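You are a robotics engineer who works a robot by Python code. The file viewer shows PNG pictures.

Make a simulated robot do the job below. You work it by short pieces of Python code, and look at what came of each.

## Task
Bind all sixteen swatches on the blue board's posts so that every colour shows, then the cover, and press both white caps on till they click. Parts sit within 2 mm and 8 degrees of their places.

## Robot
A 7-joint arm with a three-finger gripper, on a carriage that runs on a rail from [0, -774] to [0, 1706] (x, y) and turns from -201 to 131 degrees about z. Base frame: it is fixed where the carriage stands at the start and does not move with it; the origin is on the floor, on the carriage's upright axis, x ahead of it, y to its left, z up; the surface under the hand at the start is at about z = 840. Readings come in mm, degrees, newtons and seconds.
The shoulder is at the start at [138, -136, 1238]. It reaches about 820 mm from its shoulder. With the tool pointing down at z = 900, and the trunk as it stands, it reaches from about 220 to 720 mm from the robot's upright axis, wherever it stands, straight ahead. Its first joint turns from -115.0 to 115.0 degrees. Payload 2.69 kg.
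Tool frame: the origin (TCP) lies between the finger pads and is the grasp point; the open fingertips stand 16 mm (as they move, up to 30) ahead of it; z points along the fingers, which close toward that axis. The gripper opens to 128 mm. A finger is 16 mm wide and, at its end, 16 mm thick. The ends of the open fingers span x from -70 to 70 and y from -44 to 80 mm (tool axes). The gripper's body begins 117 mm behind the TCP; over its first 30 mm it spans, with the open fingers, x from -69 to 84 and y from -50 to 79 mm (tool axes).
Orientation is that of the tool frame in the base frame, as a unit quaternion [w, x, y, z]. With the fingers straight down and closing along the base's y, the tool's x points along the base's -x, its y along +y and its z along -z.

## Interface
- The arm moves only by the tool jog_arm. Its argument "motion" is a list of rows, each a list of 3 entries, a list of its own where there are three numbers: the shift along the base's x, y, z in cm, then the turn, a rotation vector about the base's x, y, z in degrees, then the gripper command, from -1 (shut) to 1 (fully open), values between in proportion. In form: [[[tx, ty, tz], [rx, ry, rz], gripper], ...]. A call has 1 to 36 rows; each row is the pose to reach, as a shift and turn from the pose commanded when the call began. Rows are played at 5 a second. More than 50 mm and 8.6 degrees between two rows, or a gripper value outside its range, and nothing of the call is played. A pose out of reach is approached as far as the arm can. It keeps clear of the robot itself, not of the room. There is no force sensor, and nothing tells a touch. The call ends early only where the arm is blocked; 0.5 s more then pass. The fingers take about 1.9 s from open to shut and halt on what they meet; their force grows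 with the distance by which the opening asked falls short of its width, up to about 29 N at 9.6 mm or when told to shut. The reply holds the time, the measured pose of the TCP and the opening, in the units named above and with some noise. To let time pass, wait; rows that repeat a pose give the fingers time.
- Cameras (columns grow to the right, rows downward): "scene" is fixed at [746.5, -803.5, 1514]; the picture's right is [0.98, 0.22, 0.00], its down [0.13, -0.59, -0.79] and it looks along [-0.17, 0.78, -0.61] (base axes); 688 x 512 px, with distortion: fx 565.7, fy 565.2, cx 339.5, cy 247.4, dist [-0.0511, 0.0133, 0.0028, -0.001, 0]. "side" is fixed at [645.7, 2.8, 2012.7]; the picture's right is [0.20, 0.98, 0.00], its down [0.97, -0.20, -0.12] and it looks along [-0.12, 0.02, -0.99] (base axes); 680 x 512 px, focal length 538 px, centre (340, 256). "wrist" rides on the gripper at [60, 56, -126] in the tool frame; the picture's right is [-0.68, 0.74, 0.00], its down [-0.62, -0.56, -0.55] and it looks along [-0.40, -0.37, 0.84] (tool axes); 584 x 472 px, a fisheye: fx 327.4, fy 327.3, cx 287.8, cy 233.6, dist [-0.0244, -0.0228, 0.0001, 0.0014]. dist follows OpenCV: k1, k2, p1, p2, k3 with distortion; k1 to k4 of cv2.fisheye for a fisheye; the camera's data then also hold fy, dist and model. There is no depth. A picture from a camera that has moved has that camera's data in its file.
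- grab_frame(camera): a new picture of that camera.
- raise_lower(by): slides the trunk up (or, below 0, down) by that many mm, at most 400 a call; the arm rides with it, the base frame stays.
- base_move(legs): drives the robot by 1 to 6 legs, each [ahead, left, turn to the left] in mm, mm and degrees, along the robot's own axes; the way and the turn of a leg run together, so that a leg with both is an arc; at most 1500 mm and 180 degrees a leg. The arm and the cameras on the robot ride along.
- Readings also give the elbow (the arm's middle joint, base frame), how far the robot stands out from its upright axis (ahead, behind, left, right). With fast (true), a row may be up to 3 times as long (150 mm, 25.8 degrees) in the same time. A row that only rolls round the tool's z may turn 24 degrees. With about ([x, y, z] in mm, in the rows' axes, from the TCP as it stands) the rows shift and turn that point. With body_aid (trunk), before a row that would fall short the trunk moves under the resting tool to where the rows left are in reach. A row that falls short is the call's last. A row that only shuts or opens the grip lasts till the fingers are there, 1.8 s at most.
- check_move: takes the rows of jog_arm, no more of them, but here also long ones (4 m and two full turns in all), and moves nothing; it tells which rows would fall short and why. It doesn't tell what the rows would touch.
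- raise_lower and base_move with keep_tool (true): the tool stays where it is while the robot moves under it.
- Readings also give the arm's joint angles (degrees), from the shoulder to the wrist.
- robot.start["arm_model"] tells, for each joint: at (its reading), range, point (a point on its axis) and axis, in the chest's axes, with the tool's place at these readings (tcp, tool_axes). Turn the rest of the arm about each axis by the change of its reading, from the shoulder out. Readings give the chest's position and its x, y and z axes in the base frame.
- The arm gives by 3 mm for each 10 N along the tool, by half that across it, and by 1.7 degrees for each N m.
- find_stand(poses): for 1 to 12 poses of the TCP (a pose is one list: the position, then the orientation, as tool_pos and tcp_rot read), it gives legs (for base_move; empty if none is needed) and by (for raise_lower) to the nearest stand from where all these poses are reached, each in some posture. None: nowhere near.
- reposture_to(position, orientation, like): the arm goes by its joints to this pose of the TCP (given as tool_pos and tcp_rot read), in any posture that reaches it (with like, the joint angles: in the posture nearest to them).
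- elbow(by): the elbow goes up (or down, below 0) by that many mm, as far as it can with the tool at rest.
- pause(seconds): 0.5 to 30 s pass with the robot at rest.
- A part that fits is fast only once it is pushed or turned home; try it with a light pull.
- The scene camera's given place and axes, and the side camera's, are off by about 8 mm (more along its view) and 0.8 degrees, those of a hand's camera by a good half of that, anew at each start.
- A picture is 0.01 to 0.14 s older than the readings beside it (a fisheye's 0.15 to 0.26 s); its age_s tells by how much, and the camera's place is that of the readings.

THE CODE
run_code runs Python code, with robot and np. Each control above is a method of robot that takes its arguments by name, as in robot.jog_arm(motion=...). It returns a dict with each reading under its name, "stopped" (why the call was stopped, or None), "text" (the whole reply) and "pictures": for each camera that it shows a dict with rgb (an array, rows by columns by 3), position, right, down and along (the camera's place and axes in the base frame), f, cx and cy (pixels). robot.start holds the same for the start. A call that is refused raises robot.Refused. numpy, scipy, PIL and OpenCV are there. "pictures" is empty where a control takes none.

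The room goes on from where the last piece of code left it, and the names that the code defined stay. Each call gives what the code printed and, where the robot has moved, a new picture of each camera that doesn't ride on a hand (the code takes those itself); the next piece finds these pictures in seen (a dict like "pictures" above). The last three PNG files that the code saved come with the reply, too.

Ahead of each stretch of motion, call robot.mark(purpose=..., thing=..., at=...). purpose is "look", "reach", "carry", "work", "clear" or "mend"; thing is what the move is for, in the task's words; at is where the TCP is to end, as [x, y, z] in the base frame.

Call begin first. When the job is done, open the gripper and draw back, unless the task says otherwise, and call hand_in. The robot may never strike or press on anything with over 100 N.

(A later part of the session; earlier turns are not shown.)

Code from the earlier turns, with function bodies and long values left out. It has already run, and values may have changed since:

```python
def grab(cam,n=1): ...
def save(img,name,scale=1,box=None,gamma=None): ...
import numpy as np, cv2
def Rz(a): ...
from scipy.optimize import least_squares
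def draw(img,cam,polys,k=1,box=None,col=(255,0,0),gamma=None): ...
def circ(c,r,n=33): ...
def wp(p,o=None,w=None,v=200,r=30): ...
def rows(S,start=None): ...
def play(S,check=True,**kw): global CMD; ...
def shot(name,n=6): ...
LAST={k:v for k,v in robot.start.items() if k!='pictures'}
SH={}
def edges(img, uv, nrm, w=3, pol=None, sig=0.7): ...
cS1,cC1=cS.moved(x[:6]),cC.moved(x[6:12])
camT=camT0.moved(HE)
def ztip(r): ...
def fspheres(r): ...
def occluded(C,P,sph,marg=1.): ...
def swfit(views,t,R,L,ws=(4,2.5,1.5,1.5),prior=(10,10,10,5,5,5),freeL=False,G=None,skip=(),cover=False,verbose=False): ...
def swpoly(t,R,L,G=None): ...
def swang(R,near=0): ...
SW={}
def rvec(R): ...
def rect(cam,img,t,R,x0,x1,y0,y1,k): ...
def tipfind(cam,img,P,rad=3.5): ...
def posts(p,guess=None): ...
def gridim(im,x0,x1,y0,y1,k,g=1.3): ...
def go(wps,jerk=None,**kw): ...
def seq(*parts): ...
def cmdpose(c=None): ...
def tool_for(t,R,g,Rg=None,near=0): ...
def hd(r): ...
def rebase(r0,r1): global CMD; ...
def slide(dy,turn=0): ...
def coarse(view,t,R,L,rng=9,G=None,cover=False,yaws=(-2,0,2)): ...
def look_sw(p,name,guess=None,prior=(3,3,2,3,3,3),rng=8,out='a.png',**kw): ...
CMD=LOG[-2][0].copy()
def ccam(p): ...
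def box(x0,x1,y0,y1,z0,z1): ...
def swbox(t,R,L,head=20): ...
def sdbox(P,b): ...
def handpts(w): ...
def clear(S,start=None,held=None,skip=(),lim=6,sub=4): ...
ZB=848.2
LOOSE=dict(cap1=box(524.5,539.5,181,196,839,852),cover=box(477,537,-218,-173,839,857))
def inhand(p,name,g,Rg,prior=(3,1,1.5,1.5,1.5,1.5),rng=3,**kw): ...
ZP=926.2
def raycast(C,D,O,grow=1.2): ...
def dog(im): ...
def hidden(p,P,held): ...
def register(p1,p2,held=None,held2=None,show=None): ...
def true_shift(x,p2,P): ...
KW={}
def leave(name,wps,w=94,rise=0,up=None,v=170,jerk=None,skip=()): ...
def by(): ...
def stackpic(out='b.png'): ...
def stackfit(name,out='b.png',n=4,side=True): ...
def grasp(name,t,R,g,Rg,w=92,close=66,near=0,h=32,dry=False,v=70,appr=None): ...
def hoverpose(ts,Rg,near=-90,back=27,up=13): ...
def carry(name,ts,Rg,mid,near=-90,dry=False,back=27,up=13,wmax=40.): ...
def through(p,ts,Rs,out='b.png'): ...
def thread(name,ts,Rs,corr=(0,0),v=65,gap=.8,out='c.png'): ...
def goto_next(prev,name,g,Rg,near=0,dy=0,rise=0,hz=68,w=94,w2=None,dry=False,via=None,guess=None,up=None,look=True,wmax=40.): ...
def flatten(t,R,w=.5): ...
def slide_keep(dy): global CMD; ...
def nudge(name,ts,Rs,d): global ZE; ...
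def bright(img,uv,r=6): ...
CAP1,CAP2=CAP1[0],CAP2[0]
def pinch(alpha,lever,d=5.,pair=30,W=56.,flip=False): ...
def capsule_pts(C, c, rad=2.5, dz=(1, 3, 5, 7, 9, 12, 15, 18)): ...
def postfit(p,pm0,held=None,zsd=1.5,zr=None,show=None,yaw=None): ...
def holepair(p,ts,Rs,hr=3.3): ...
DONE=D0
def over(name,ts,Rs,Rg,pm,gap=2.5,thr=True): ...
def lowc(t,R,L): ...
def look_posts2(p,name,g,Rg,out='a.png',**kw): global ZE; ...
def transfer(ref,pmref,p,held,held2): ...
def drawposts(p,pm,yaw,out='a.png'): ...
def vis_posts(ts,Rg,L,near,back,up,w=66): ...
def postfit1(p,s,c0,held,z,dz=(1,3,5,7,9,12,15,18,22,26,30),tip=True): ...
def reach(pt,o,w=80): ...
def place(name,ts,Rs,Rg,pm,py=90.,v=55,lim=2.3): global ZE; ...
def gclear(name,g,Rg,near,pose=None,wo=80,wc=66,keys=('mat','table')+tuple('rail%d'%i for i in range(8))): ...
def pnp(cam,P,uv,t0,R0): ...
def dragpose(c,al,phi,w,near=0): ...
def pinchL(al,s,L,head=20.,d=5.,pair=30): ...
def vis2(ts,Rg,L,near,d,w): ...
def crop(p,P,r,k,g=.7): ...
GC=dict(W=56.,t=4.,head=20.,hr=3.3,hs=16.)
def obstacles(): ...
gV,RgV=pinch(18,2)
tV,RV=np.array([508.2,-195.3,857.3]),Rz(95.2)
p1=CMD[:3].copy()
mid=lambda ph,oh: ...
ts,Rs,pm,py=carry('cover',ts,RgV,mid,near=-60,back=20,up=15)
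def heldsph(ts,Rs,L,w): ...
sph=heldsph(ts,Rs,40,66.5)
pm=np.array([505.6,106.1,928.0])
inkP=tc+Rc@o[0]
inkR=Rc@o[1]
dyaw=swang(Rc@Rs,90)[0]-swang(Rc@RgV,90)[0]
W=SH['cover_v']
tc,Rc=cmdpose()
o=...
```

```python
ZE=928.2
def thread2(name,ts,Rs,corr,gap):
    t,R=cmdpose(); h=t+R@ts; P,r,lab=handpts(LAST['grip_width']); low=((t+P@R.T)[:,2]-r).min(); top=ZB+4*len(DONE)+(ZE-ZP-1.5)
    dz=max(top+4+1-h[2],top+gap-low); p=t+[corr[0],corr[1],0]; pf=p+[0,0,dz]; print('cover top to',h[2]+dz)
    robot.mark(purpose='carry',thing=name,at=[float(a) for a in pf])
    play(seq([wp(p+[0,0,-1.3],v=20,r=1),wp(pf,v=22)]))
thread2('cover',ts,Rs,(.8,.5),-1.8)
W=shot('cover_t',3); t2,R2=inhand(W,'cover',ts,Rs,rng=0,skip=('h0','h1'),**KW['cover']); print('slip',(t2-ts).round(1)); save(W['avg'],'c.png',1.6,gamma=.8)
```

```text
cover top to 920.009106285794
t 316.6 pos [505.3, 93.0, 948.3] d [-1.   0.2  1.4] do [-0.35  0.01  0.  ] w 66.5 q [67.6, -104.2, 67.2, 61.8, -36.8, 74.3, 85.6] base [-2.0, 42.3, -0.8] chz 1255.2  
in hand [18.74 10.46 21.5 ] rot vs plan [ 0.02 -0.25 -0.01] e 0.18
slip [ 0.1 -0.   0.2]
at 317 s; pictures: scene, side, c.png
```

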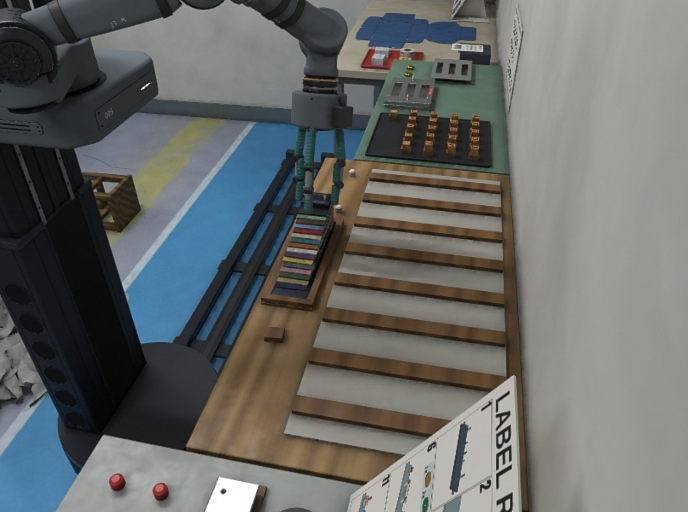

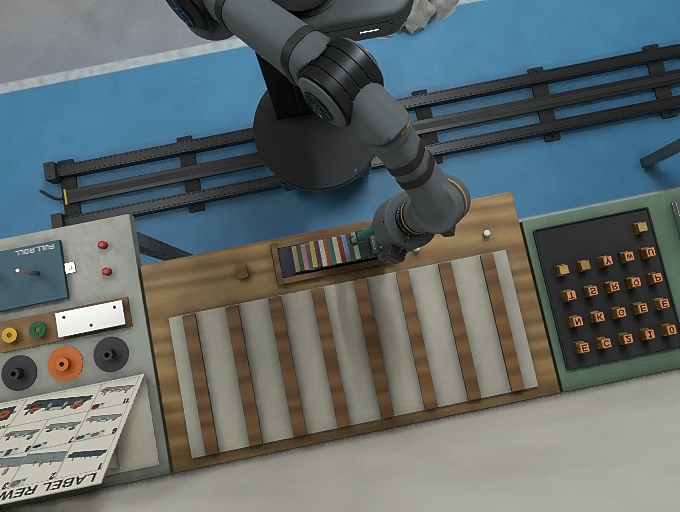

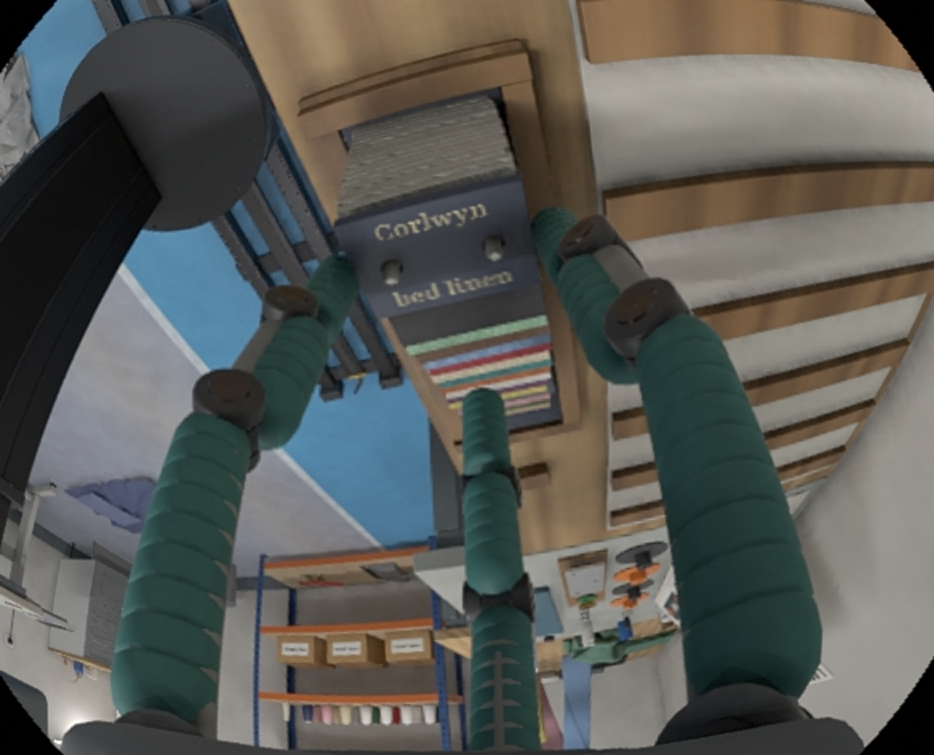

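```python
print(CAP1,CAP2)
L1=[];L2=[]
for k in SH:
    try: c=ccam(SH[k])
    except Exception: continue
    for P,Ls in ((CAP1,L1),(CAP2,L2)):
        P=np.array(P,float); d=np.linalg.norm(c.pos-P); uv=c.proj(P)
        if d<260 and 30<uv[0]<555 and 25<uv[1]<400 and not hidden(SH[k],np.array([P]),None)[0]: Ls.append((round(d),k,(c.pos-P).round(0)))
print(sorted(L1,key=lambda a:a[0])); print(sorted(L2,key=lambda a:a[0]))
A=np.hstack([crop(SH[k],np.array(CAP2)-[0,0,5],20,10,1.2) for k in ('cherry_g','cherry_h','ink_t')]); B=np.hstack([crop(SH[k],np.array(CAP1)-[0,0,5],20,10,1.2) for k in ('ink_t','lagoon_p','mint_g')])
save(np.vstack([A,B]),'a.png')
```

```text
[531.27554831 189.26999204 851.82156236] [529.79058393 347.38867572 852.22043819]
[(166, 'plum_g', array([-62.,  57., 143.])), (218, 'plum_h', array([-66.,  45., 203.])), (237, 'ink_t', array([  91., -112.,  187.])), (249, 'ink_v', array([  91., -111.,  204.])), (256, 'ink_p', array([  83., -112.,  215.]))]
[(176, 'cherry_g', array([ 25.,  33., 170.])), (186, 'plum_g', array([ -61., -102.,  143.])), (211, 'cherry_h', array([ 24.,  18., 209.])), (240, 'plum_h', array([ -64., -113.,  202.]))]
at 317 s; pictures: a.png
```

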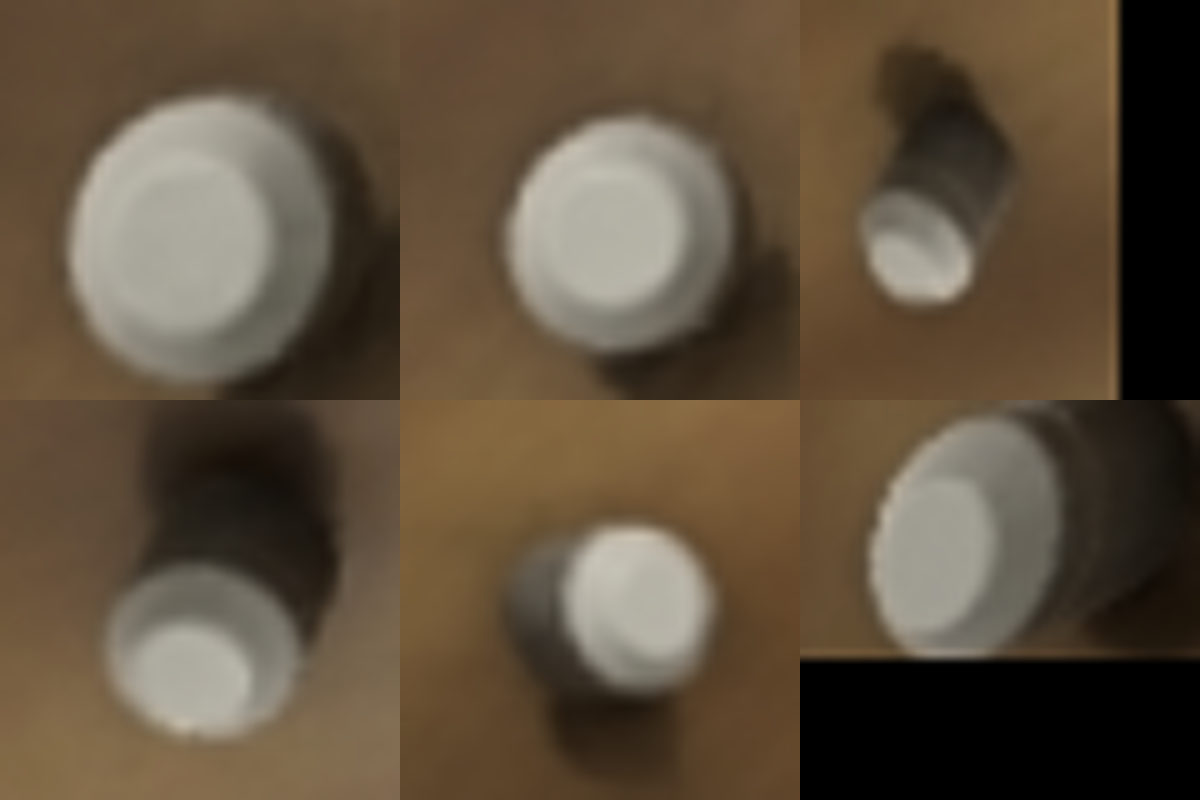

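```python
def capedges(C,c,prm,top=True):
    # c: centre of the flat top; prm: R, r, chamfer height, full height
    Rr,r,ch,H=prm; v=C-c; th0=np.arctan2(v[1],v[0]); el=np.arctan2(v[2],np.hypot(v[0],v[1])); P=[];T=[];K=[]
    def arc(rad,z,a0,a1,n,k):
        for a in np.linspace(a0,a1,n): P.append([rad*np.cos(th0+a),rad*np.sin(th0+a),z]);T.append([-np.sin(th0+a),np.cos(th0+a),0]);K.append(k)
    steep=el>np.arctan2(ch,Rr-r)+.25
    arc(r,0,-1.3,1.3,9,'top')
    arc(Rr,-ch,-1.5,1.5,13,'sh')
    if steep: arc(Rr,-ch,1.7,4.58,13,'shb')
    else: arc(r,0,2.3,3.98,7,'topb')
    if el<1.2:
        for s in(-1,1):
            for z in np.linspace(-ch-1,-H+1.5,5): P.append([Rr*np.cos(th0+s*1.53),Rr*np.sin(th0+s*1.53),z]);T.append([0,0,1.]);K.append('side')
        arc(Rr,-H,-1.1,1.1,7,'foot')
    return c+np.array(P),np.array(T),np.array(K)
def capdraw(c,prm): return [circ(c,prm[1]),circ(c-[0,0,prm[2]],prm[0]),circ(c-[0,0,prm[3]],prm[0])]
ims=[]
for k,P in (('plum_g',CAP1),('plum_g',CAP2),('ink_t',CAP1)): ims.append(crop(SH[k],np.array(P)-[0,0,4],25,8,.6))
C_=grab('scene',10)
im2=[crop((cC1,C_['avg']),np.array(CAP2)-[0,0,4],10,20,.7),crop(SH['mint_h'],np.array(CAP1)-[0,0,4],25,8,.6),crop(SH['cherry_g'],np.array(CAP1)-[0,0,4],25,8,.6)]
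save(np.vstack([np.hstack(ims),np.hstack(im2)]),'a.png')
```

```text
at 317 s; pictures: a.png
```

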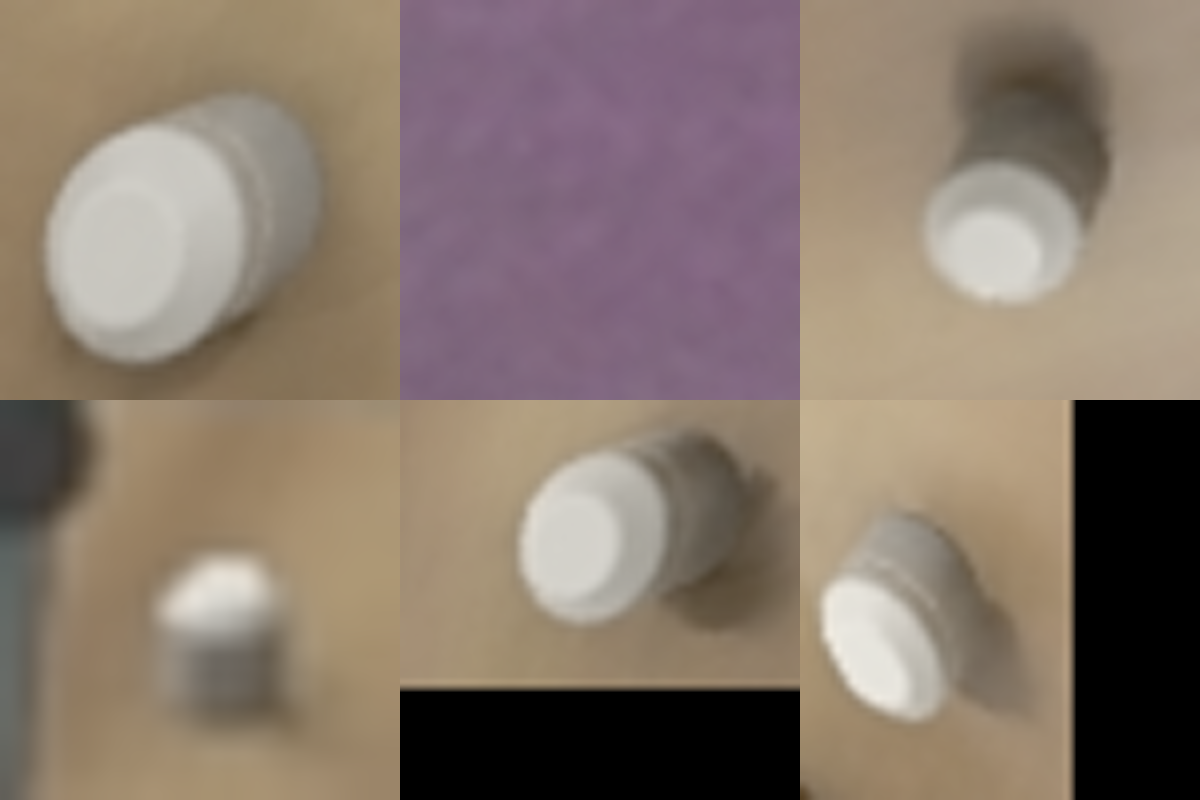

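```python
def capfit(cam,img,c0,prm,free=False,zsd=.7,ws=(3,2,1.2,1.2),sph=None,skip=(),xsd=4,Rm=np.eye(3)):
    x=np.r_[c0,prm].astype(float); x0=x.copy(); sd=np.r_[xsd,xsd,zsd,np.full(4,3. if free else 1e-3)]
    def model(x):
        P,T,K=capedges(Rm.T@(cam.pos-x[:3]),np.zeros(3),x[3:]); return x[:3]+P@Rm.T,T@Rm.T,K
    for w in ws:
        P,T,K=model(x); uv=cam.proj(P); tg=cam.proj(P+.01*T)-uv; m=np.stack([tg[:,1],-tg[:,0]],1); m/=np.linalg.norm(m,axis=1,keepdims=True); off,st=edges(img,uv,m,w); ok=(st>4)&~np.isin(K,skip)
        if sph is not None: ok&=~occluded(cam.pos,P,sph)
        q=uv+off[:,None]*m; n=len(P)
        def f(y):
            P=model(y)[0]
            if len(P)!=n: P=model(np.r_[y[:3],x[3:]])[0]
            return np.r_[((cam.proj(P)-q)*m).sum(1)[ok]/.25,(y-x0)/sd]
        o=least_squares(f,x,loss='cauchy',f_scale=1.5 if w<3 else 4); x=o.x
    return x[:3],x[3:],np.median(np.abs(o.fun[:-7]))*.25*1.48,int(ok.sum())
ims=[]
for k,P in (('plum_g',CAP1),('mint_h',CAP1),('ink_t',CAP1),('cherry_g',CAP2),('cherry_g',CAP1),('lagoon_p',CAP1)):
    p=SH[k]; c=ccam(p); prm0=np.array([7.,4.3,2.2,15.]); best=None
    for dx in (-2,0,2):
      for dy in (-2,0,2):
        o=capfit(c,p['avg'],np.array([P[0]+dx,P[1]+dy,854.]),prm0,zsd=.05)
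        sc=o[2]/max(o[3],1)
        if best is None or sc<best[0]: best=(sc,o)
    o=capfit(c,p['avg'],best[1][0],prm0,True,zsd=.05,ws=(2,1.5,1.2,1.2)); print(k,o[0].round(1),o[1].round(2),round(o[2],2),o[3])
    m=c.proj(o[0]-[0,0,4]).astype(int); im=draw(p['avg'],c,capdraw(o[0],o[1]),8,(max(m[0]-25,0),max(m[1]-25,0),max(m[0]-25,0)+50,max(m[1]-25,0)+50),gamma=.6); ims.append(np.array(im))
save(np.vstack([np.hstack(ims[:3]),np.hstack(ims[3:])]),'a.png')
```

```text
Traceback (most recent call last):
  File "code137", line 23, in <module>
    o=capfit(c,p['avg'],best[1][0],prm0,True,zsd=.05,ws=(2,1.5,1.2,1.2)); print(k,o[0].round(1),o[1].round(2),round(o[2],2),o[3])
  File "code137", line 13, in capfit
    o=least_squares(f,x,loss='cauchy',f_scale=1.5 if w<3 else 4); x=o.x
  File "code137", line 12, in f
    return np.r_[((cam.proj(P)-q)*m).sum(1)[ok]/.25,(y-x0)/sd]
                   ~~~~~~~~~~~^~
ValueError: operands could not be broadcast together with shapes (46,2) (52,2)
at 317 s; pictures: none, as the robot has not moved
```

```python
def capedges(C,prm):
    # returns points as (radius kind, angle, height mix) so the set stays fixed in a fit
    Rr,r,ch,H=prm; th0=np.arctan2(C[1],C[0]); el=np.arctan2(C[2],np.hypot(C[0],C[1])); E=[];K=[]
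    def arc(big,zc,zh,a0,a1,n,k):
        for a in np.linspace(a0,a1,n): E.append([big,th0+a,zc,zh,0]);K.append(k)
    arc(0,0,0,-1.3,1.3,9,'top'); arc(1,1,0,-1.6,1.6,13,'sh')
    if el>np.arctan2(ch,Rr-r)+.12: arc(1,1,0,1.85,4.43,11,'shb')
    else: arc(0,0,0,2.4,3.88,7,'topb')
    if el<1.2:
        for s in(-1,1):
            for u in np.linspace(.45,.9,4): E.append([1,th0+s*1.53,1-u,u,1]);K.append('side')
        arc(1,0,1,-1.1,1.1,7,'foot')
    return np.array(E),np.array(K)
def cappts(E,prm):
    rad=np.where(E[:,0]>0,prm[0],prm[1]); return np.stack([rad*np.cos(E[:,1]),rad*np.sin(E[:,1]),-E[:,2]*prm[2]-E[:,3]*prm[3]],1)
def capfit(cam,img,c0,prm,free=False,zsd=.7,ws=(3,2,1.2,1.2),sph=None,skip=(),xsd=4,Rm=np.eye(3),smin=4):
    x=np.r_[c0,prm].astype(float); x0=x.copy(); sd=np.r_[xsd,xsd,zsd,np.full(4,3. if free else 1e-3)]
    for w in ws:
        E,K=capedges(Rm.T@(cam.pos-x[:3]),x[3:]); P=x[:3]+cappts(E,x[3:])@Rm.T; T=np.where(E[:,4:5]>0,[[0,0,1.]],np.stack([-np.sin(E[:,1]),np.cos(E[:,1]),0*E[:,1]],1))@Rm.T
        uv=cam.proj(P); tg=cam.proj(P+.01*T)-uv; m=np.stack([tg[:,1],-tg[:,0]],1); m/=np.linalg.norm(m,axis=1,keepdims=True); off,st=edges(img,uv,m,w); ok=(st>smin)&~np.isin(K,skip)
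        if sph is not None: ok&=~occluded(cam.pos,P,sph)
        q=uv+off[:,None]*m
        f=lambda y:np.r_[((cam.proj(y[:3]+cappts(E,y[3:])@Rm.T)-q)*m).sum(1)[ok]/.25,(y-x0)/sd]
        o=least_squares(f,x,loss='cauchy',f_scale=1.5 if w<3 else 4); x=o.x
    return x[:3],x[3:],np.median(np.abs(o.fun[:-7]))*.25*1.48,int(ok.sum())
def capfind(c,img,P,prm,rng=(-2,0,2),**kw):
    best=None
    for dx in rng:
      for dy in rng:
        o=capfit(c,img,np.array(P)+[dx,dy,0],prm,**kw); sc=(o[2]+.1)/max(o[3],1)**1.5
        if best is None or sc<best[0]: best=(sc,o)
    return best[1]
ims=[]
for k,P in (('plum_g',CAP1),('mint_h',CAP1),('ink_t',CAP1),('cherry_g',CAP2),('cherry_g',CAP1),('lagoon_p',CAP1)):
    p=SH[k]; c=ccam(p); prm0=np.array([7.,4.3,2.2,15.])
    o=capfind(c,p['avg'],[P[0],P[1],854.],prm0,zsd=.01)
    o=capfit(c,p['avg'],o[0],prm0,True,zsd=.01,ws=(2.5,1.5,1.2,1.2)); print(k,o[0].round(1),o[1].round(2),round(o[2],2),o[3])
    m=c.proj(o[0]-[0,0,4]).astype(int); im=draw(p['avg'],c,capdraw(o[0],o[1]),8,(max(m[0]-25,0),max(m[1]-25,0),max(m[0]-25,0)+50,max(m[1]-25,0)+50),gamma=.6); ims.append(np.array(im))
save(np.vstack([np.hstack(ims[:3]),np.hstack(ims[3:])]),'a.png')
```

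```text
plum_g [532.7 188.5 854. ] [ 7.33  3.33  0.2  11.  ] 0.14 45
mint_h [533.1 186.4 854. ] [ 7.37  4.54  2.67 14.54] 0.1 42
ink_t [530.7 189.  854. ] [ 7.37  4.44  2.91 14.93] 0.12 44
cherry_g [531.1 346.4 854. ] [ 7.47  4.77  3.69 15.  ] 0.09 33
cherry_g [533.2 187.8 854. ] [ 7.4   4.78  2.84 15.5 ] 0.16 41
lagoon_p [531.3 189.7 854. ] [ 7.32  4.22  2.42 14.92] 0.35 45
at 317 s; pictures: a.png
```

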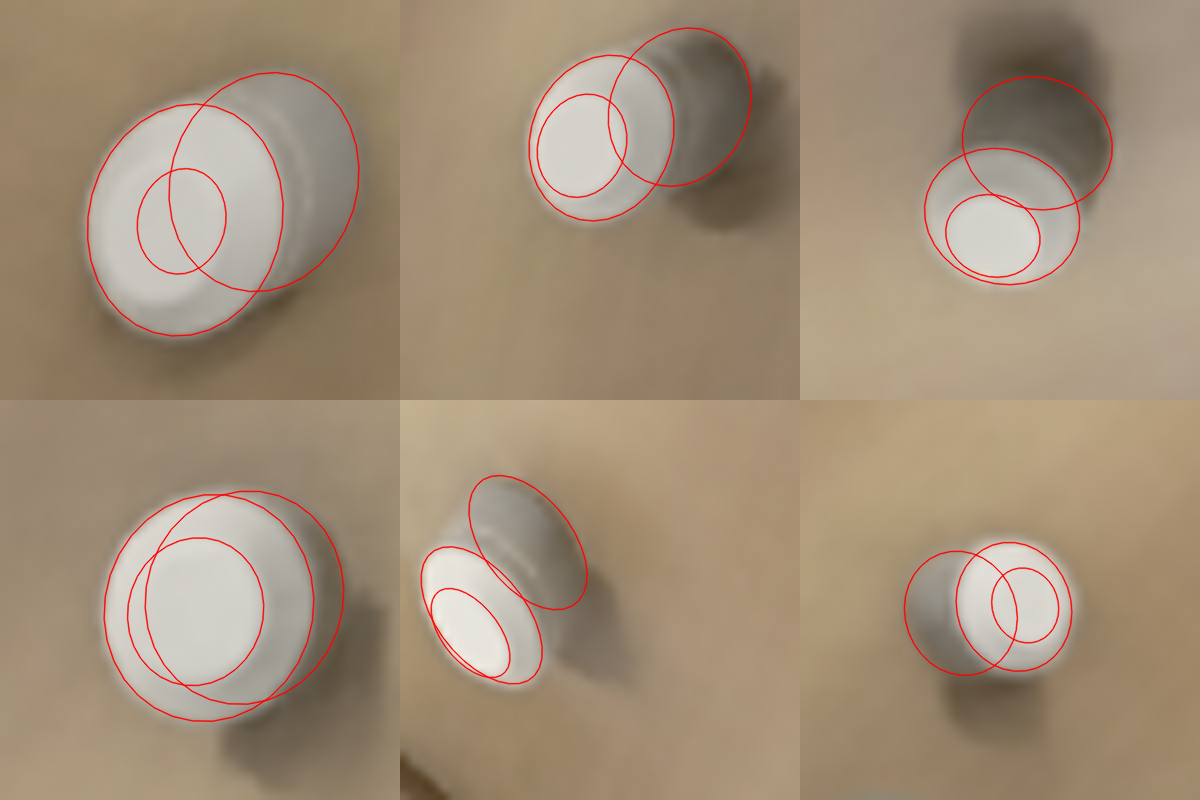

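```python
CP=np.array([7.42,4.5,2.9,15.]); CAP1=np.array([531.6,188.6,854.]); CAP2=np.array([530.3,347.,854.])
LOOSE['cap1']=box(524.1,539.1,181.1,196.1,839,854); LOOSE['cap2']=box(522.8,537.8,339.5,354.5,839,854)
if 'cover' not in DONE: DONE.append('cover')
SW.pop('cover',None)
oC=np.array([-70.,0,0]); ZT=ztip(15.5); TIPUP=4.3   # fingertips this far above the cap's foot
pt=np.r_[CAP1[:2],839+TIPUP+ZT]; phv=pt+[0,0,34]; p0=CMD[:3].copy()
S=seq(80.,([wp([p0[0],p0[1]+2,978],v=120,r=14),wp([p0[0]+18,178,978],oC+[3,-5,0],48,v=150,r=30),wp(phv,oC,36,v=150)],dict(jerk=600)))
c=clear(S[1:],S[0],lim=10); tx=robot.check_move(motion=rows(np.vstack([S,np.r_[pt,oC,36]])))['text']; print(len(S),tx,pt); print(S.round(0))
```

```text
clearance: {'st14': (8.8, 'f2', 0), 'st15': (6.1, 'f2', 0), 'stack': (4.7, 'f2', 0)}
11 every row is in reach [531.6        188.6        871.78174939]
[[506.  93. 947. -61. -18.   0.  80.]
 [506.  93. 954. -61. -18.   0.  80.]
 [507.  97. 973. -61. -18.   0.  79.]
 [510. 114. 978. -63. -15.   0.  73.]
 [516. 140. 978. -64. -11.   0.  62.]
 [522. 166. 975. -66.  -7.   0.  52.]
 [527. 181. 955. -68.  -3.   0.  44.]
 [529. 185. 929. -69.  -2.   0.  40.]
 [531. 187. 913. -70.  -1.   0.  37.]
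 [531. 188. 907. -70.  -0.   0.  36.]
 [532. 189. 906. -70.   0.   0.  36.]]
at 317 s; pictures: scene, side
```

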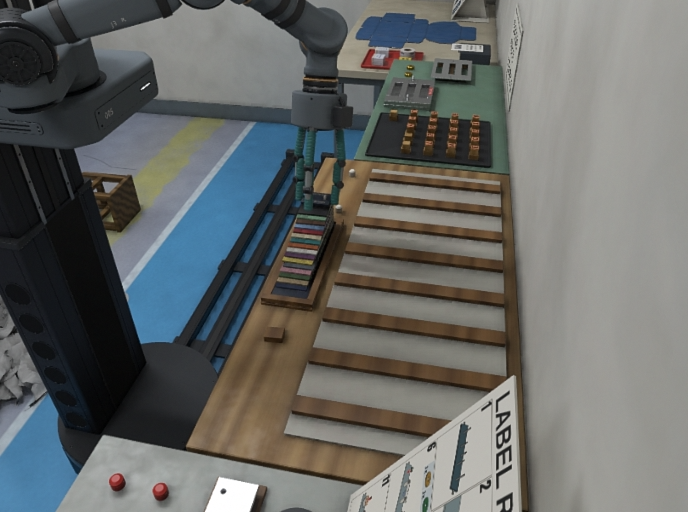

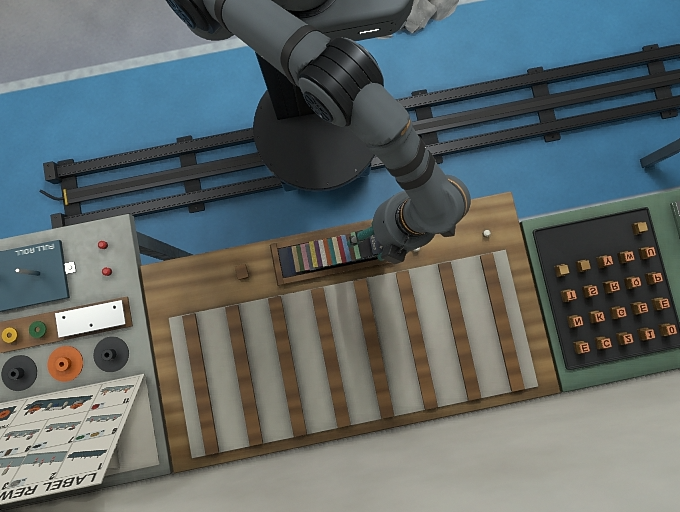

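```python
robot.mark(purpose='clear',thing='cover',at=[float(a) for a in p0]); play(S[:1],check=False)
robot.mark(purpose='reach',thing='white cap',at=[float(a) for a in pt]); play(S[1:])
W=shot('cap1_h',5); c=ccam(W); tc,Rc=cmdpose(); sp=fspheres(LAST['grip_width']/2+8); spw=(tc+sp[0]@Rc.T,sp[1])
o=capfind(c,W['avg'],CAP1-[0,0,.5*(LAST['tool_pos'][2]-CMD[2])],CP,zsd=.7,sph=spw); print(o)
save(draw(W['avg'],c,capdraw(o[0],CP),2,gamma=.8),'a.png')
C_=grab('scene',6); oc=swfit([(cC1,C_['avg'],None)],[505.8,106.3,916.2],Rz(90),40,ws=(2,1.5,1.2),prior=(.8,.5,3,2,.2,2),skip=('h0','h1'),**KW['cover']); print('cover',oc[0].round(1),swang(oc[1],90),oc[3])
save(draw(C_['avg'],cC1,swpoly(np.array([505.8,106.3,916.2]),Rz(90),40,GC)[:1],12,(280,175,360,245),gamma=.8),'b.png')
```

```text
t 317.4 pos [507.7, 92.7, 946.8] d [ 1.4 -0.1 -0.1] do [-0.29  0.03 -0.01] w 80.2 q [67.6, -104.2, 67.4, 61.8, -36.8, 74.1, 85.7] base [-2.0, 42.3, -0.8] chz 1255.2  
t 319.6 pos [532.1, 190.9, 905.2] d [ 0.5  2.3 -0.6] do [-0.21 -0.04 -0.25] w 36.9 q [64.2, -100.6, 75.2, 50.3, -17.6, 63.8, 88.8] base [-2.0, 42.3, -0.8] chz 1251.4  
(array([532.08170146, 187.55739615, 854.23339886]), array([ 7.420004  ,  4.49997784,  2.90000471, 15.00000268]), np.float64(0.24221700447394748), 44)
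cover [508.4 106.4 919. ] [91.04 -6.41 -0.01] 0.19841396495441105
at 320 s; pictures: scene, side, a.png, b.png
```

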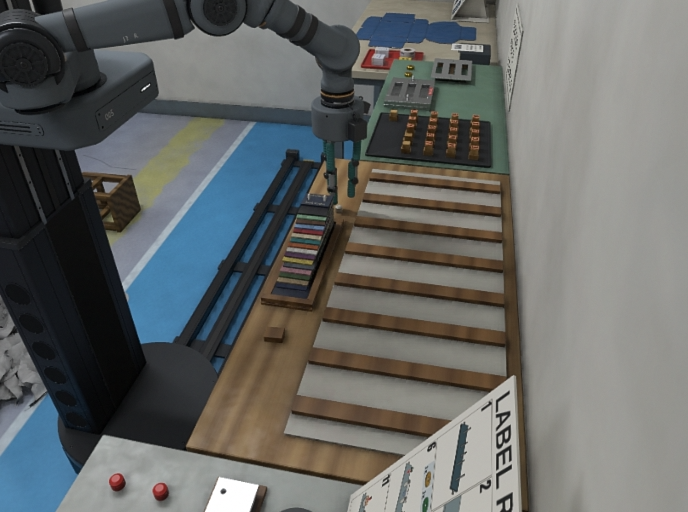

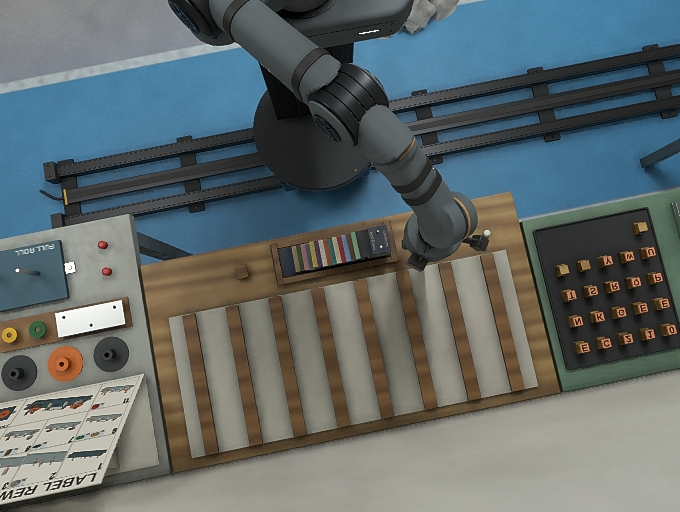

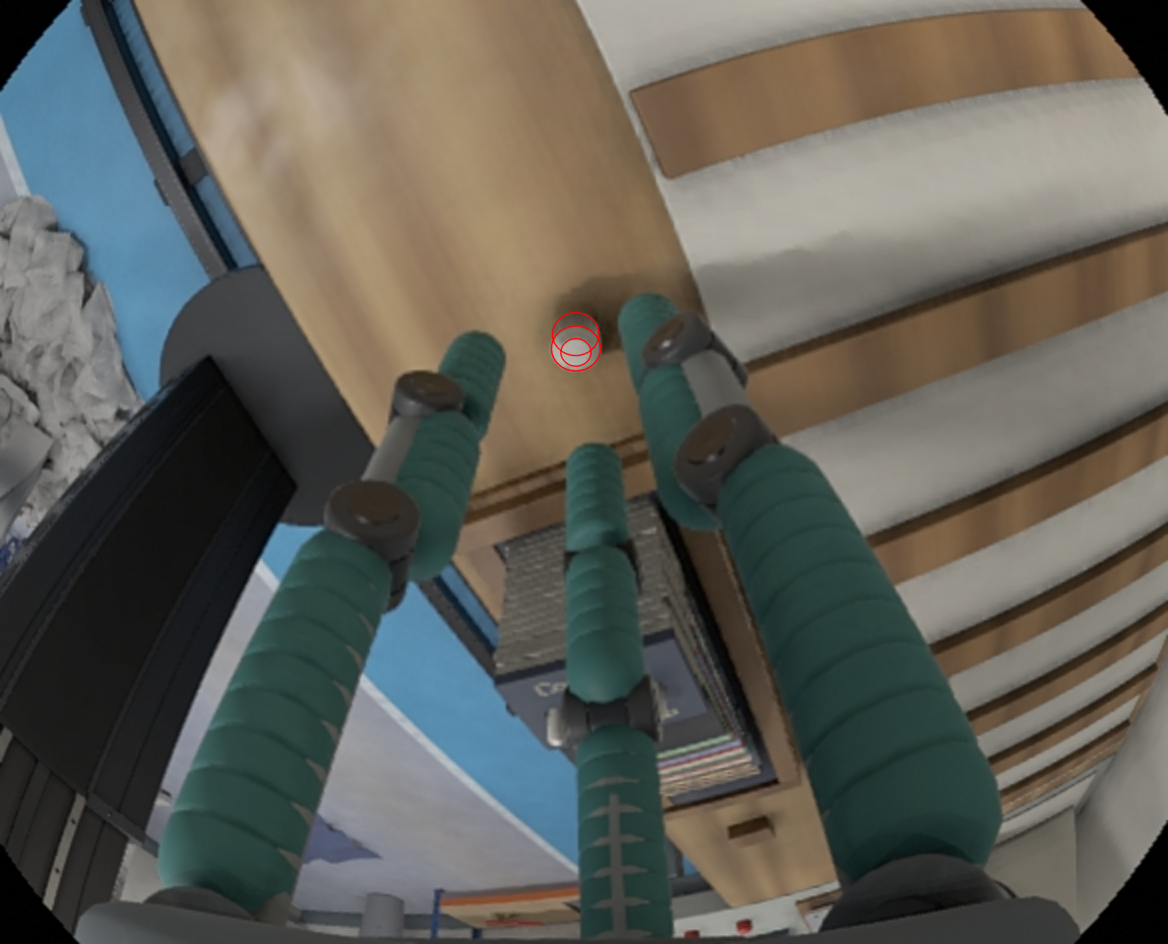

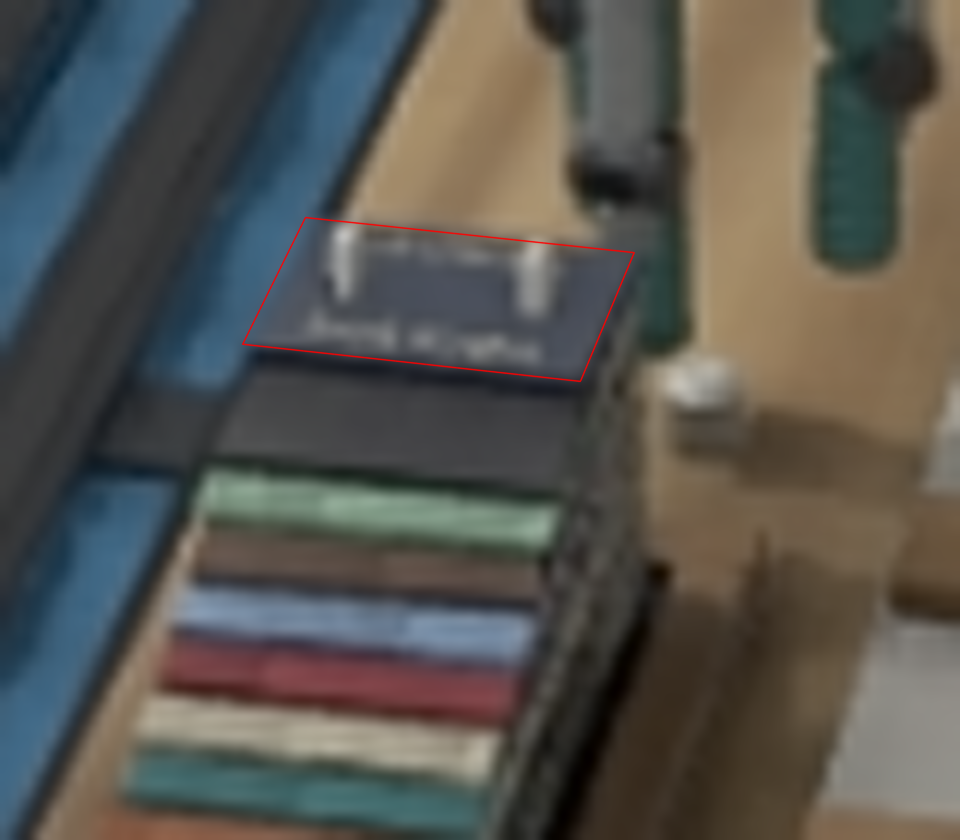

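```python
pt=np.r_[o[0][:2],o[0][2]-15+TIPUP+ZT]
robot.mark(purpose='reach',thing='white cap',at=[float(a) for a in pt])
play(seq([wp(pt+[0,0,14],oC,34,v=90,r=8),wp(pt,v=45)],3.))
W=shot('cap1_g',5); sp=fspheres(LAST['grip_width']/2+8); FLIP=np.diag([1.,-1,-1])
def capin(W,z0=None,xsd=.6):
    sp=fspheres(W['read']['grip_width']/2+8); best=None
    for z in ((ZT+TIPUP-15+d for d in (-2,0,2)) if z0 is None else (z0,)):
        o=capfit(camT,W['avg'],[0,0,z],CP,zsd=3,xsd=xsd,sph=sp,Rm=FLIP,ws=(2,1.5,1.2,1.2)); sc=(o[2]+.1)/max(o[3],1)**1.5
        if best is None or sc<best[0]: best=(sc,o)
    return best[1]
ci=capin(W); print('cap top in tool',ci[0].round(2),ci[2:],'planned z',ZT+TIPUP-15)
tdraw=lambda c:[circ(c,CP[1]),circ(c+[0,0,CP[2]],CP[0]),circ(c+[0,0,CP[3]],CP[0])]
m=camT.proj(ci[0]).astype(int); save(np.hstack([np.array(draw(W['avg'],camT,pl,8,(m[0]-36,m[1]-50,m[0]+36,m[1]+40),gamma=.7)) for pl in ([],tdraw(ci[0]))]),'a.png')
```

```text
t 321.7 pos [533.1, 186.9, 871.0] d [ 1.  -0.7 -1. ] do [-0.21 -0.04 -0.25] w 14.8 q [63.1, -99.2, 79.6, 48.9, -16.4, 60.1, 89.7] base [-2.0, 42.3, -0.8] chz 1251.4  
cap top in tool [ 0.26  0.28 16.3 ] (np.float64(0.1580537811328813), 15) planned z 17.781749393542796
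at 322 s; pictures: scene, side, a.png
```

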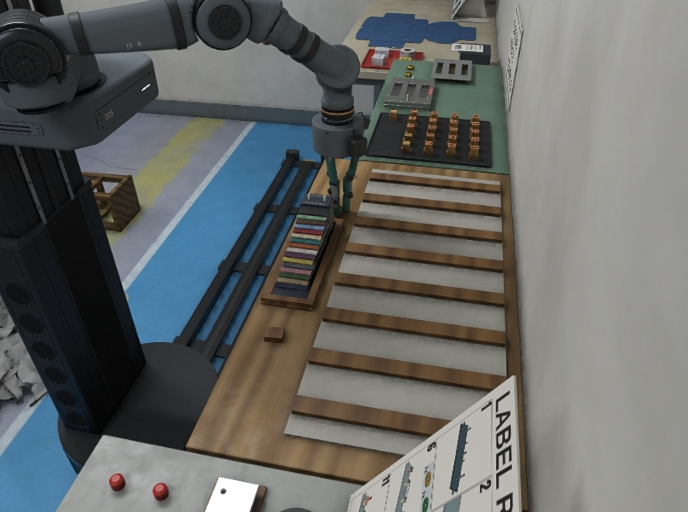

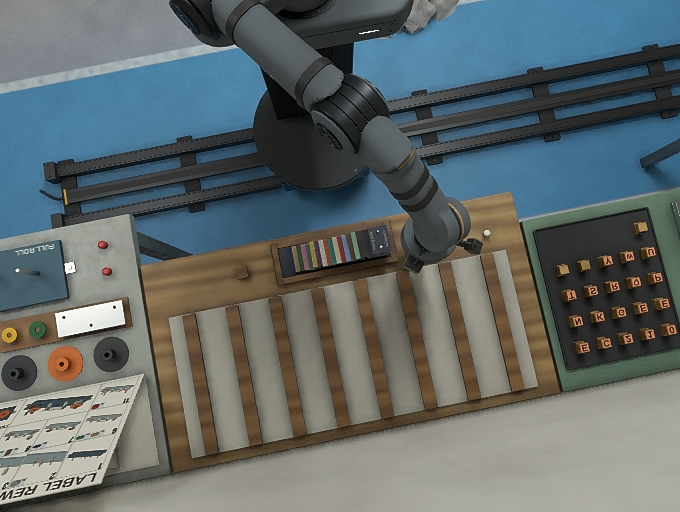

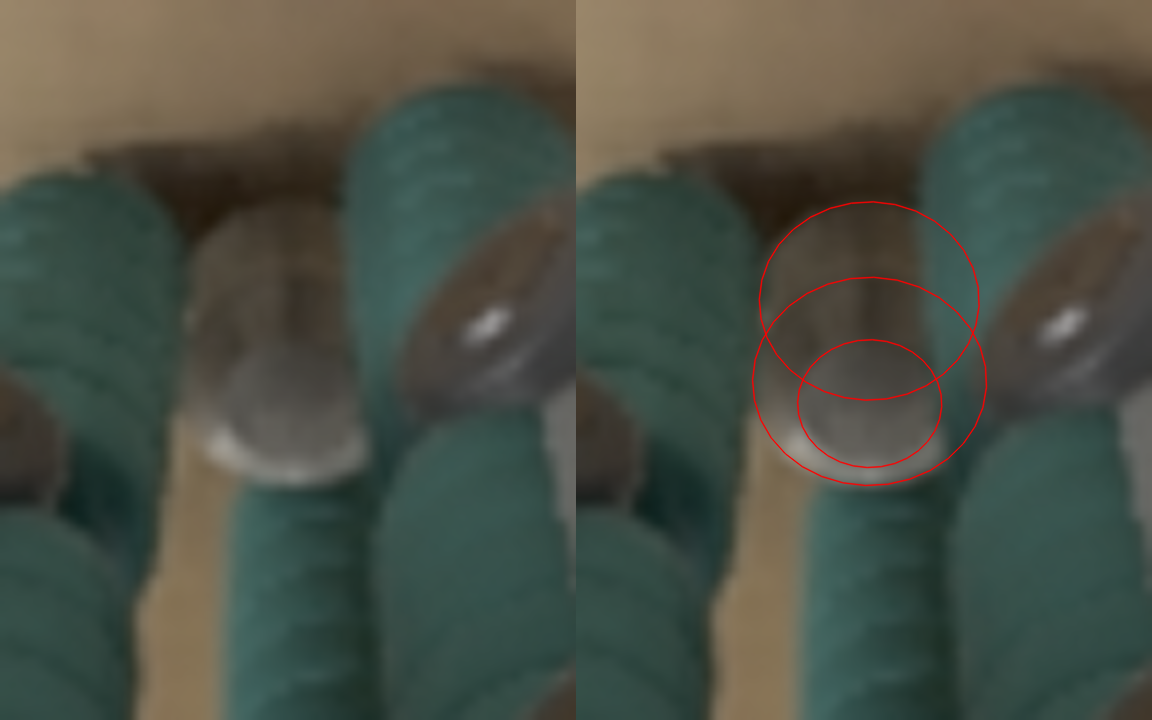

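```python
ZF=32.0; PA=np.array([489.8,106.3,927.8]); PB=np.array([521.8,106.3,927.8]); LOOSE.pop('cap1',None)
p1=CMD[:3].copy(); phv=PA+[0,0,ZF+21]
S=seq(([wp(p1+[-3,-3,95],v=170,r=45),wp(phv+[9,18,3],v=150,r=14),wp(phv,v=90)],dict(jerk=400)))
Sx=S.copy(); Sx[:,6]=14.8; Sx[:,2]-=3.6; c=clear(Sx,np.r_[CMD[:6],14.8],lim=14); print(S.round(0))
if all(v[0]>8 or v[2]==0 for v in c.values()):
    robot.mark(purpose='carry',thing='white cap',at=[float(a) for a in PA+[0,0,ZF-11.6]]); play(S)
    W=shot('cap1_p',8); c=ccam(W); tc,Rc=cmdpose()
    m=c.proj(PA).astype(int); save(W['avg'],'a.png',6,(m[0]-70,m[1]-80,m[0]+110,m[1]+80),gamma=.6)
```

```text
clearance: {'table': (5.4, 'f1', 0)}
[[532. 187. 879. -70.   0.   0.   3.]
 [531. 187. 900. -70.   0.   0.   3.]
 [530. 186. 931. -70.   0.   0.   3.]
 [526. 178. 959. -70.   0.   0.   3.]
 [516. 158. 974. -70.   0.   0.   3.]
 [504. 135. 981. -70.   0.   0.   3.]
 [496. 119. 982. -70.   0.   0.   3.]
 [492. 111. 982. -70.   0.   0.   3.]
 [490. 107. 981. -70.   0.   0.   3.]
 [490. 106. 981. -70.   0.   0.   3.]]
t 324.1 pos [488.8, 105.8, 979.8] d [-1.  -0.5 -1. ] do [-0.21 -0.04 -0.25] w 14.8 q [85.3, -113.9, 58.0, 68.2, -17.1, 62.7, 81.3] base [-2.0, 42.3, -0.8] chz 1246.7
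at 324 s; pictures: scene, side, a.png
```

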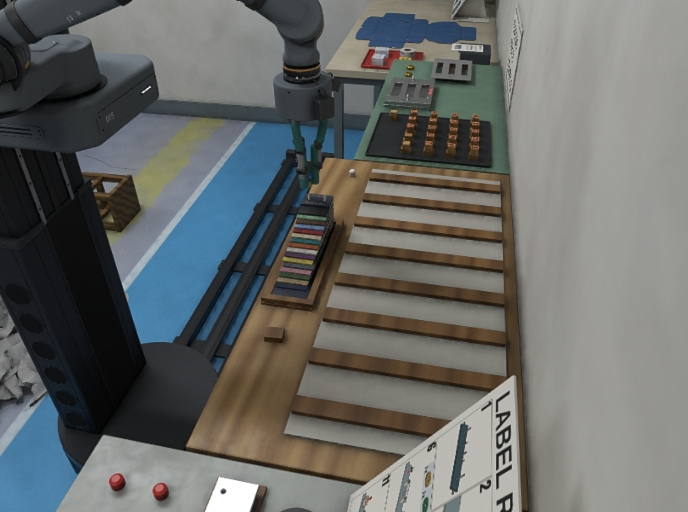

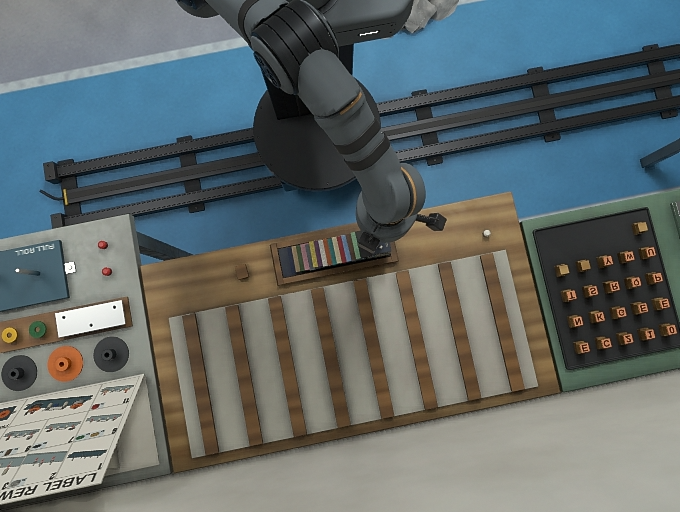

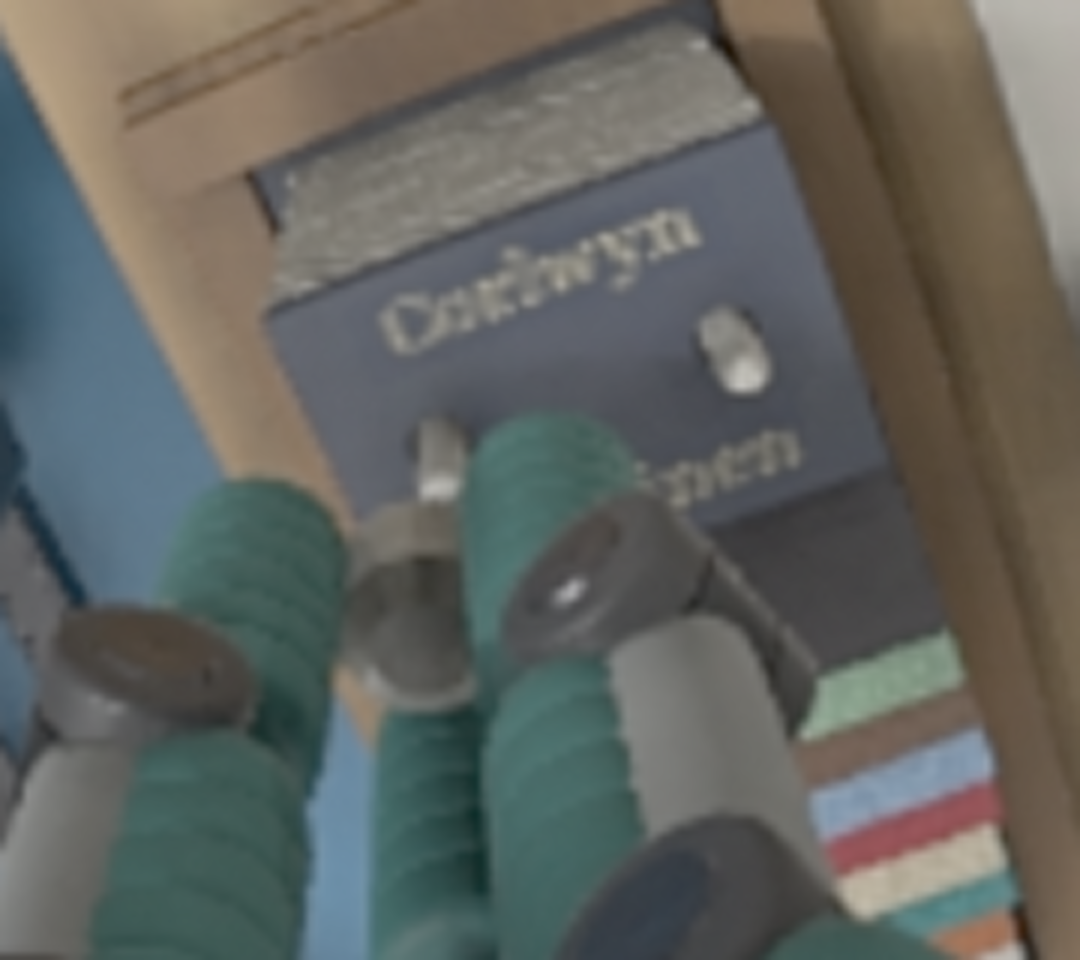

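```python
def capsph(w,zt):
    sp=fspheres(w/2+8); return (np.vstack([sp[0],[[0,0,zt+6],[0,0,zt+11]]]),np.r_[sp[1],8.5,8.5])
def coverfit(W,t0,R0,prior=(2,2,2,.2,.2,1),ws=(3,2,1.2,1.2),cap=True,extra=None,verbose=True):
    tc,Rc=cmdpose(W['cmd']); sph=capsph(W['read']['grip_width'],17.) if cap else fspheres(W['read']['grip_width']/2+8)
    if extra is not None: sph=(np.vstack([sph[0],(np.array(extra)-tc)@Rc]),np.r_[sph[1],np.full(len(extra),9.)])
    o=swfit([(camT,W['avg'],sph)],Rc.T@(np.array(t0)-tc),Rc.T@R0,40,ws=ws,prior=prior,skip=('h0','h1'),verbose=verbose,**KW['cover']); return tc+Rc@o[0],Rc@o[1],o[3],o[4][:3]
def postone(W,c0,z,held=True,dz=(1,2.5,4,5.5,7)):
    c=ccam(W); tc,Rc=cmdpose(W['cmd']); sp=capsph(W['read']['grip_width'],17.); spw=(tc+sp[0]@Rc.T,sp[1]-.7); x=np.array(c0[:2],float)
    for w in (3,2,1.5,1.2):
        cs=np.r_[x,z-2.5]; P,N,T=capsule_pts(c.pos,cs,2.5,dz); Pw=cs+P; uv=c.proj(Pw); tg=c.proj(Pw+.01*T)-uv; m=np.stack([tg[:,1],-tg[:,0]],1); m/=np.linalg.norm(m,axis=1,keepdims=True); m*=np.sign((m*(c.proj(Pw+.01*N)-uv)).sum(1))[:,None]
        off,st=edges(W['avg'],uv,m,w,-1); ok=(st>4)&~occluded(c.pos,Pw,spw,0); q=uv+off[:,None]*m
        x=least_squares(lambda x:np.r_[((c.proj(np.r_[x,z-2.5]+P)-q)*m).sum(1)[ok]/.35,(x-c0[:2])/3],x,loss='cauchy',f_scale=1.5).x
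    return x,int(ok.sum())
def postpoly(c,p,h=9.2):
    cc=np.array(p)-[0,0,2.5]; P,N,T=capsule_pts(c.pos,cc,2.5,np.linspace(1,h,4)); return [cc+np.vstack([P[11:15][::-1],P[:11],P[15:]]),circ(cc-[0,0,h],2.5)]
cv=coverfit(W,[506.5,106.8,917],Rz(90)); print('cover',cv[0].round(2),swang(cv[1],90),cv[2],cv[3].round(2))
zt=cv[0][2]+11.8
for z in (zt,928.6):
    b,nb=postone(W,PB+[.8,.5,0],z); a,na=postone(W,np.r_[b-[32,0],z],z); print(round(z,1),'B',b.round(2),nb,'A',a.round(2),na)
ci=capin(W); print('cap',ci[0].round(2),ci[2:]); ci0=capin(W,xsd=.01); print(ci0[0].round(2))
pol=swpoly(cv[0],cv[1],40,GC)[:1]+postpoly(c,np.r_[b,z])+postpoly(c,np.r_[b-[32,0],z])+[tc+Q@Rc.T for Q in tdraw(ci[0])]
save(draw(W['avg'],c,pol,9,(m[0]-35,m[1]-70,m[0]+85,m[1]+45),gamma=.6),'a.png')
```

```text
{'head': (21, 0.0), 's0': (14, -0.02), 's1': (9, 0.06), 'tail': (5, -0.02)}
cover [507.73 105.94 916.68] [89.87  0.02  0.03] 0.16419895272964682 [0.07 0.05 0.24]
928.5 B [523.85 105.58] 21 A [491.72 106.23] 20
928.6 B [523.85 105.63] 21 A [491.73 106.28] 20
cap [ 0.39  0.46 16.01] (np.float64(0.12439252885817824), 17)
[ 0.    0.   17.16]
at 324 s; pictures: a.png
```

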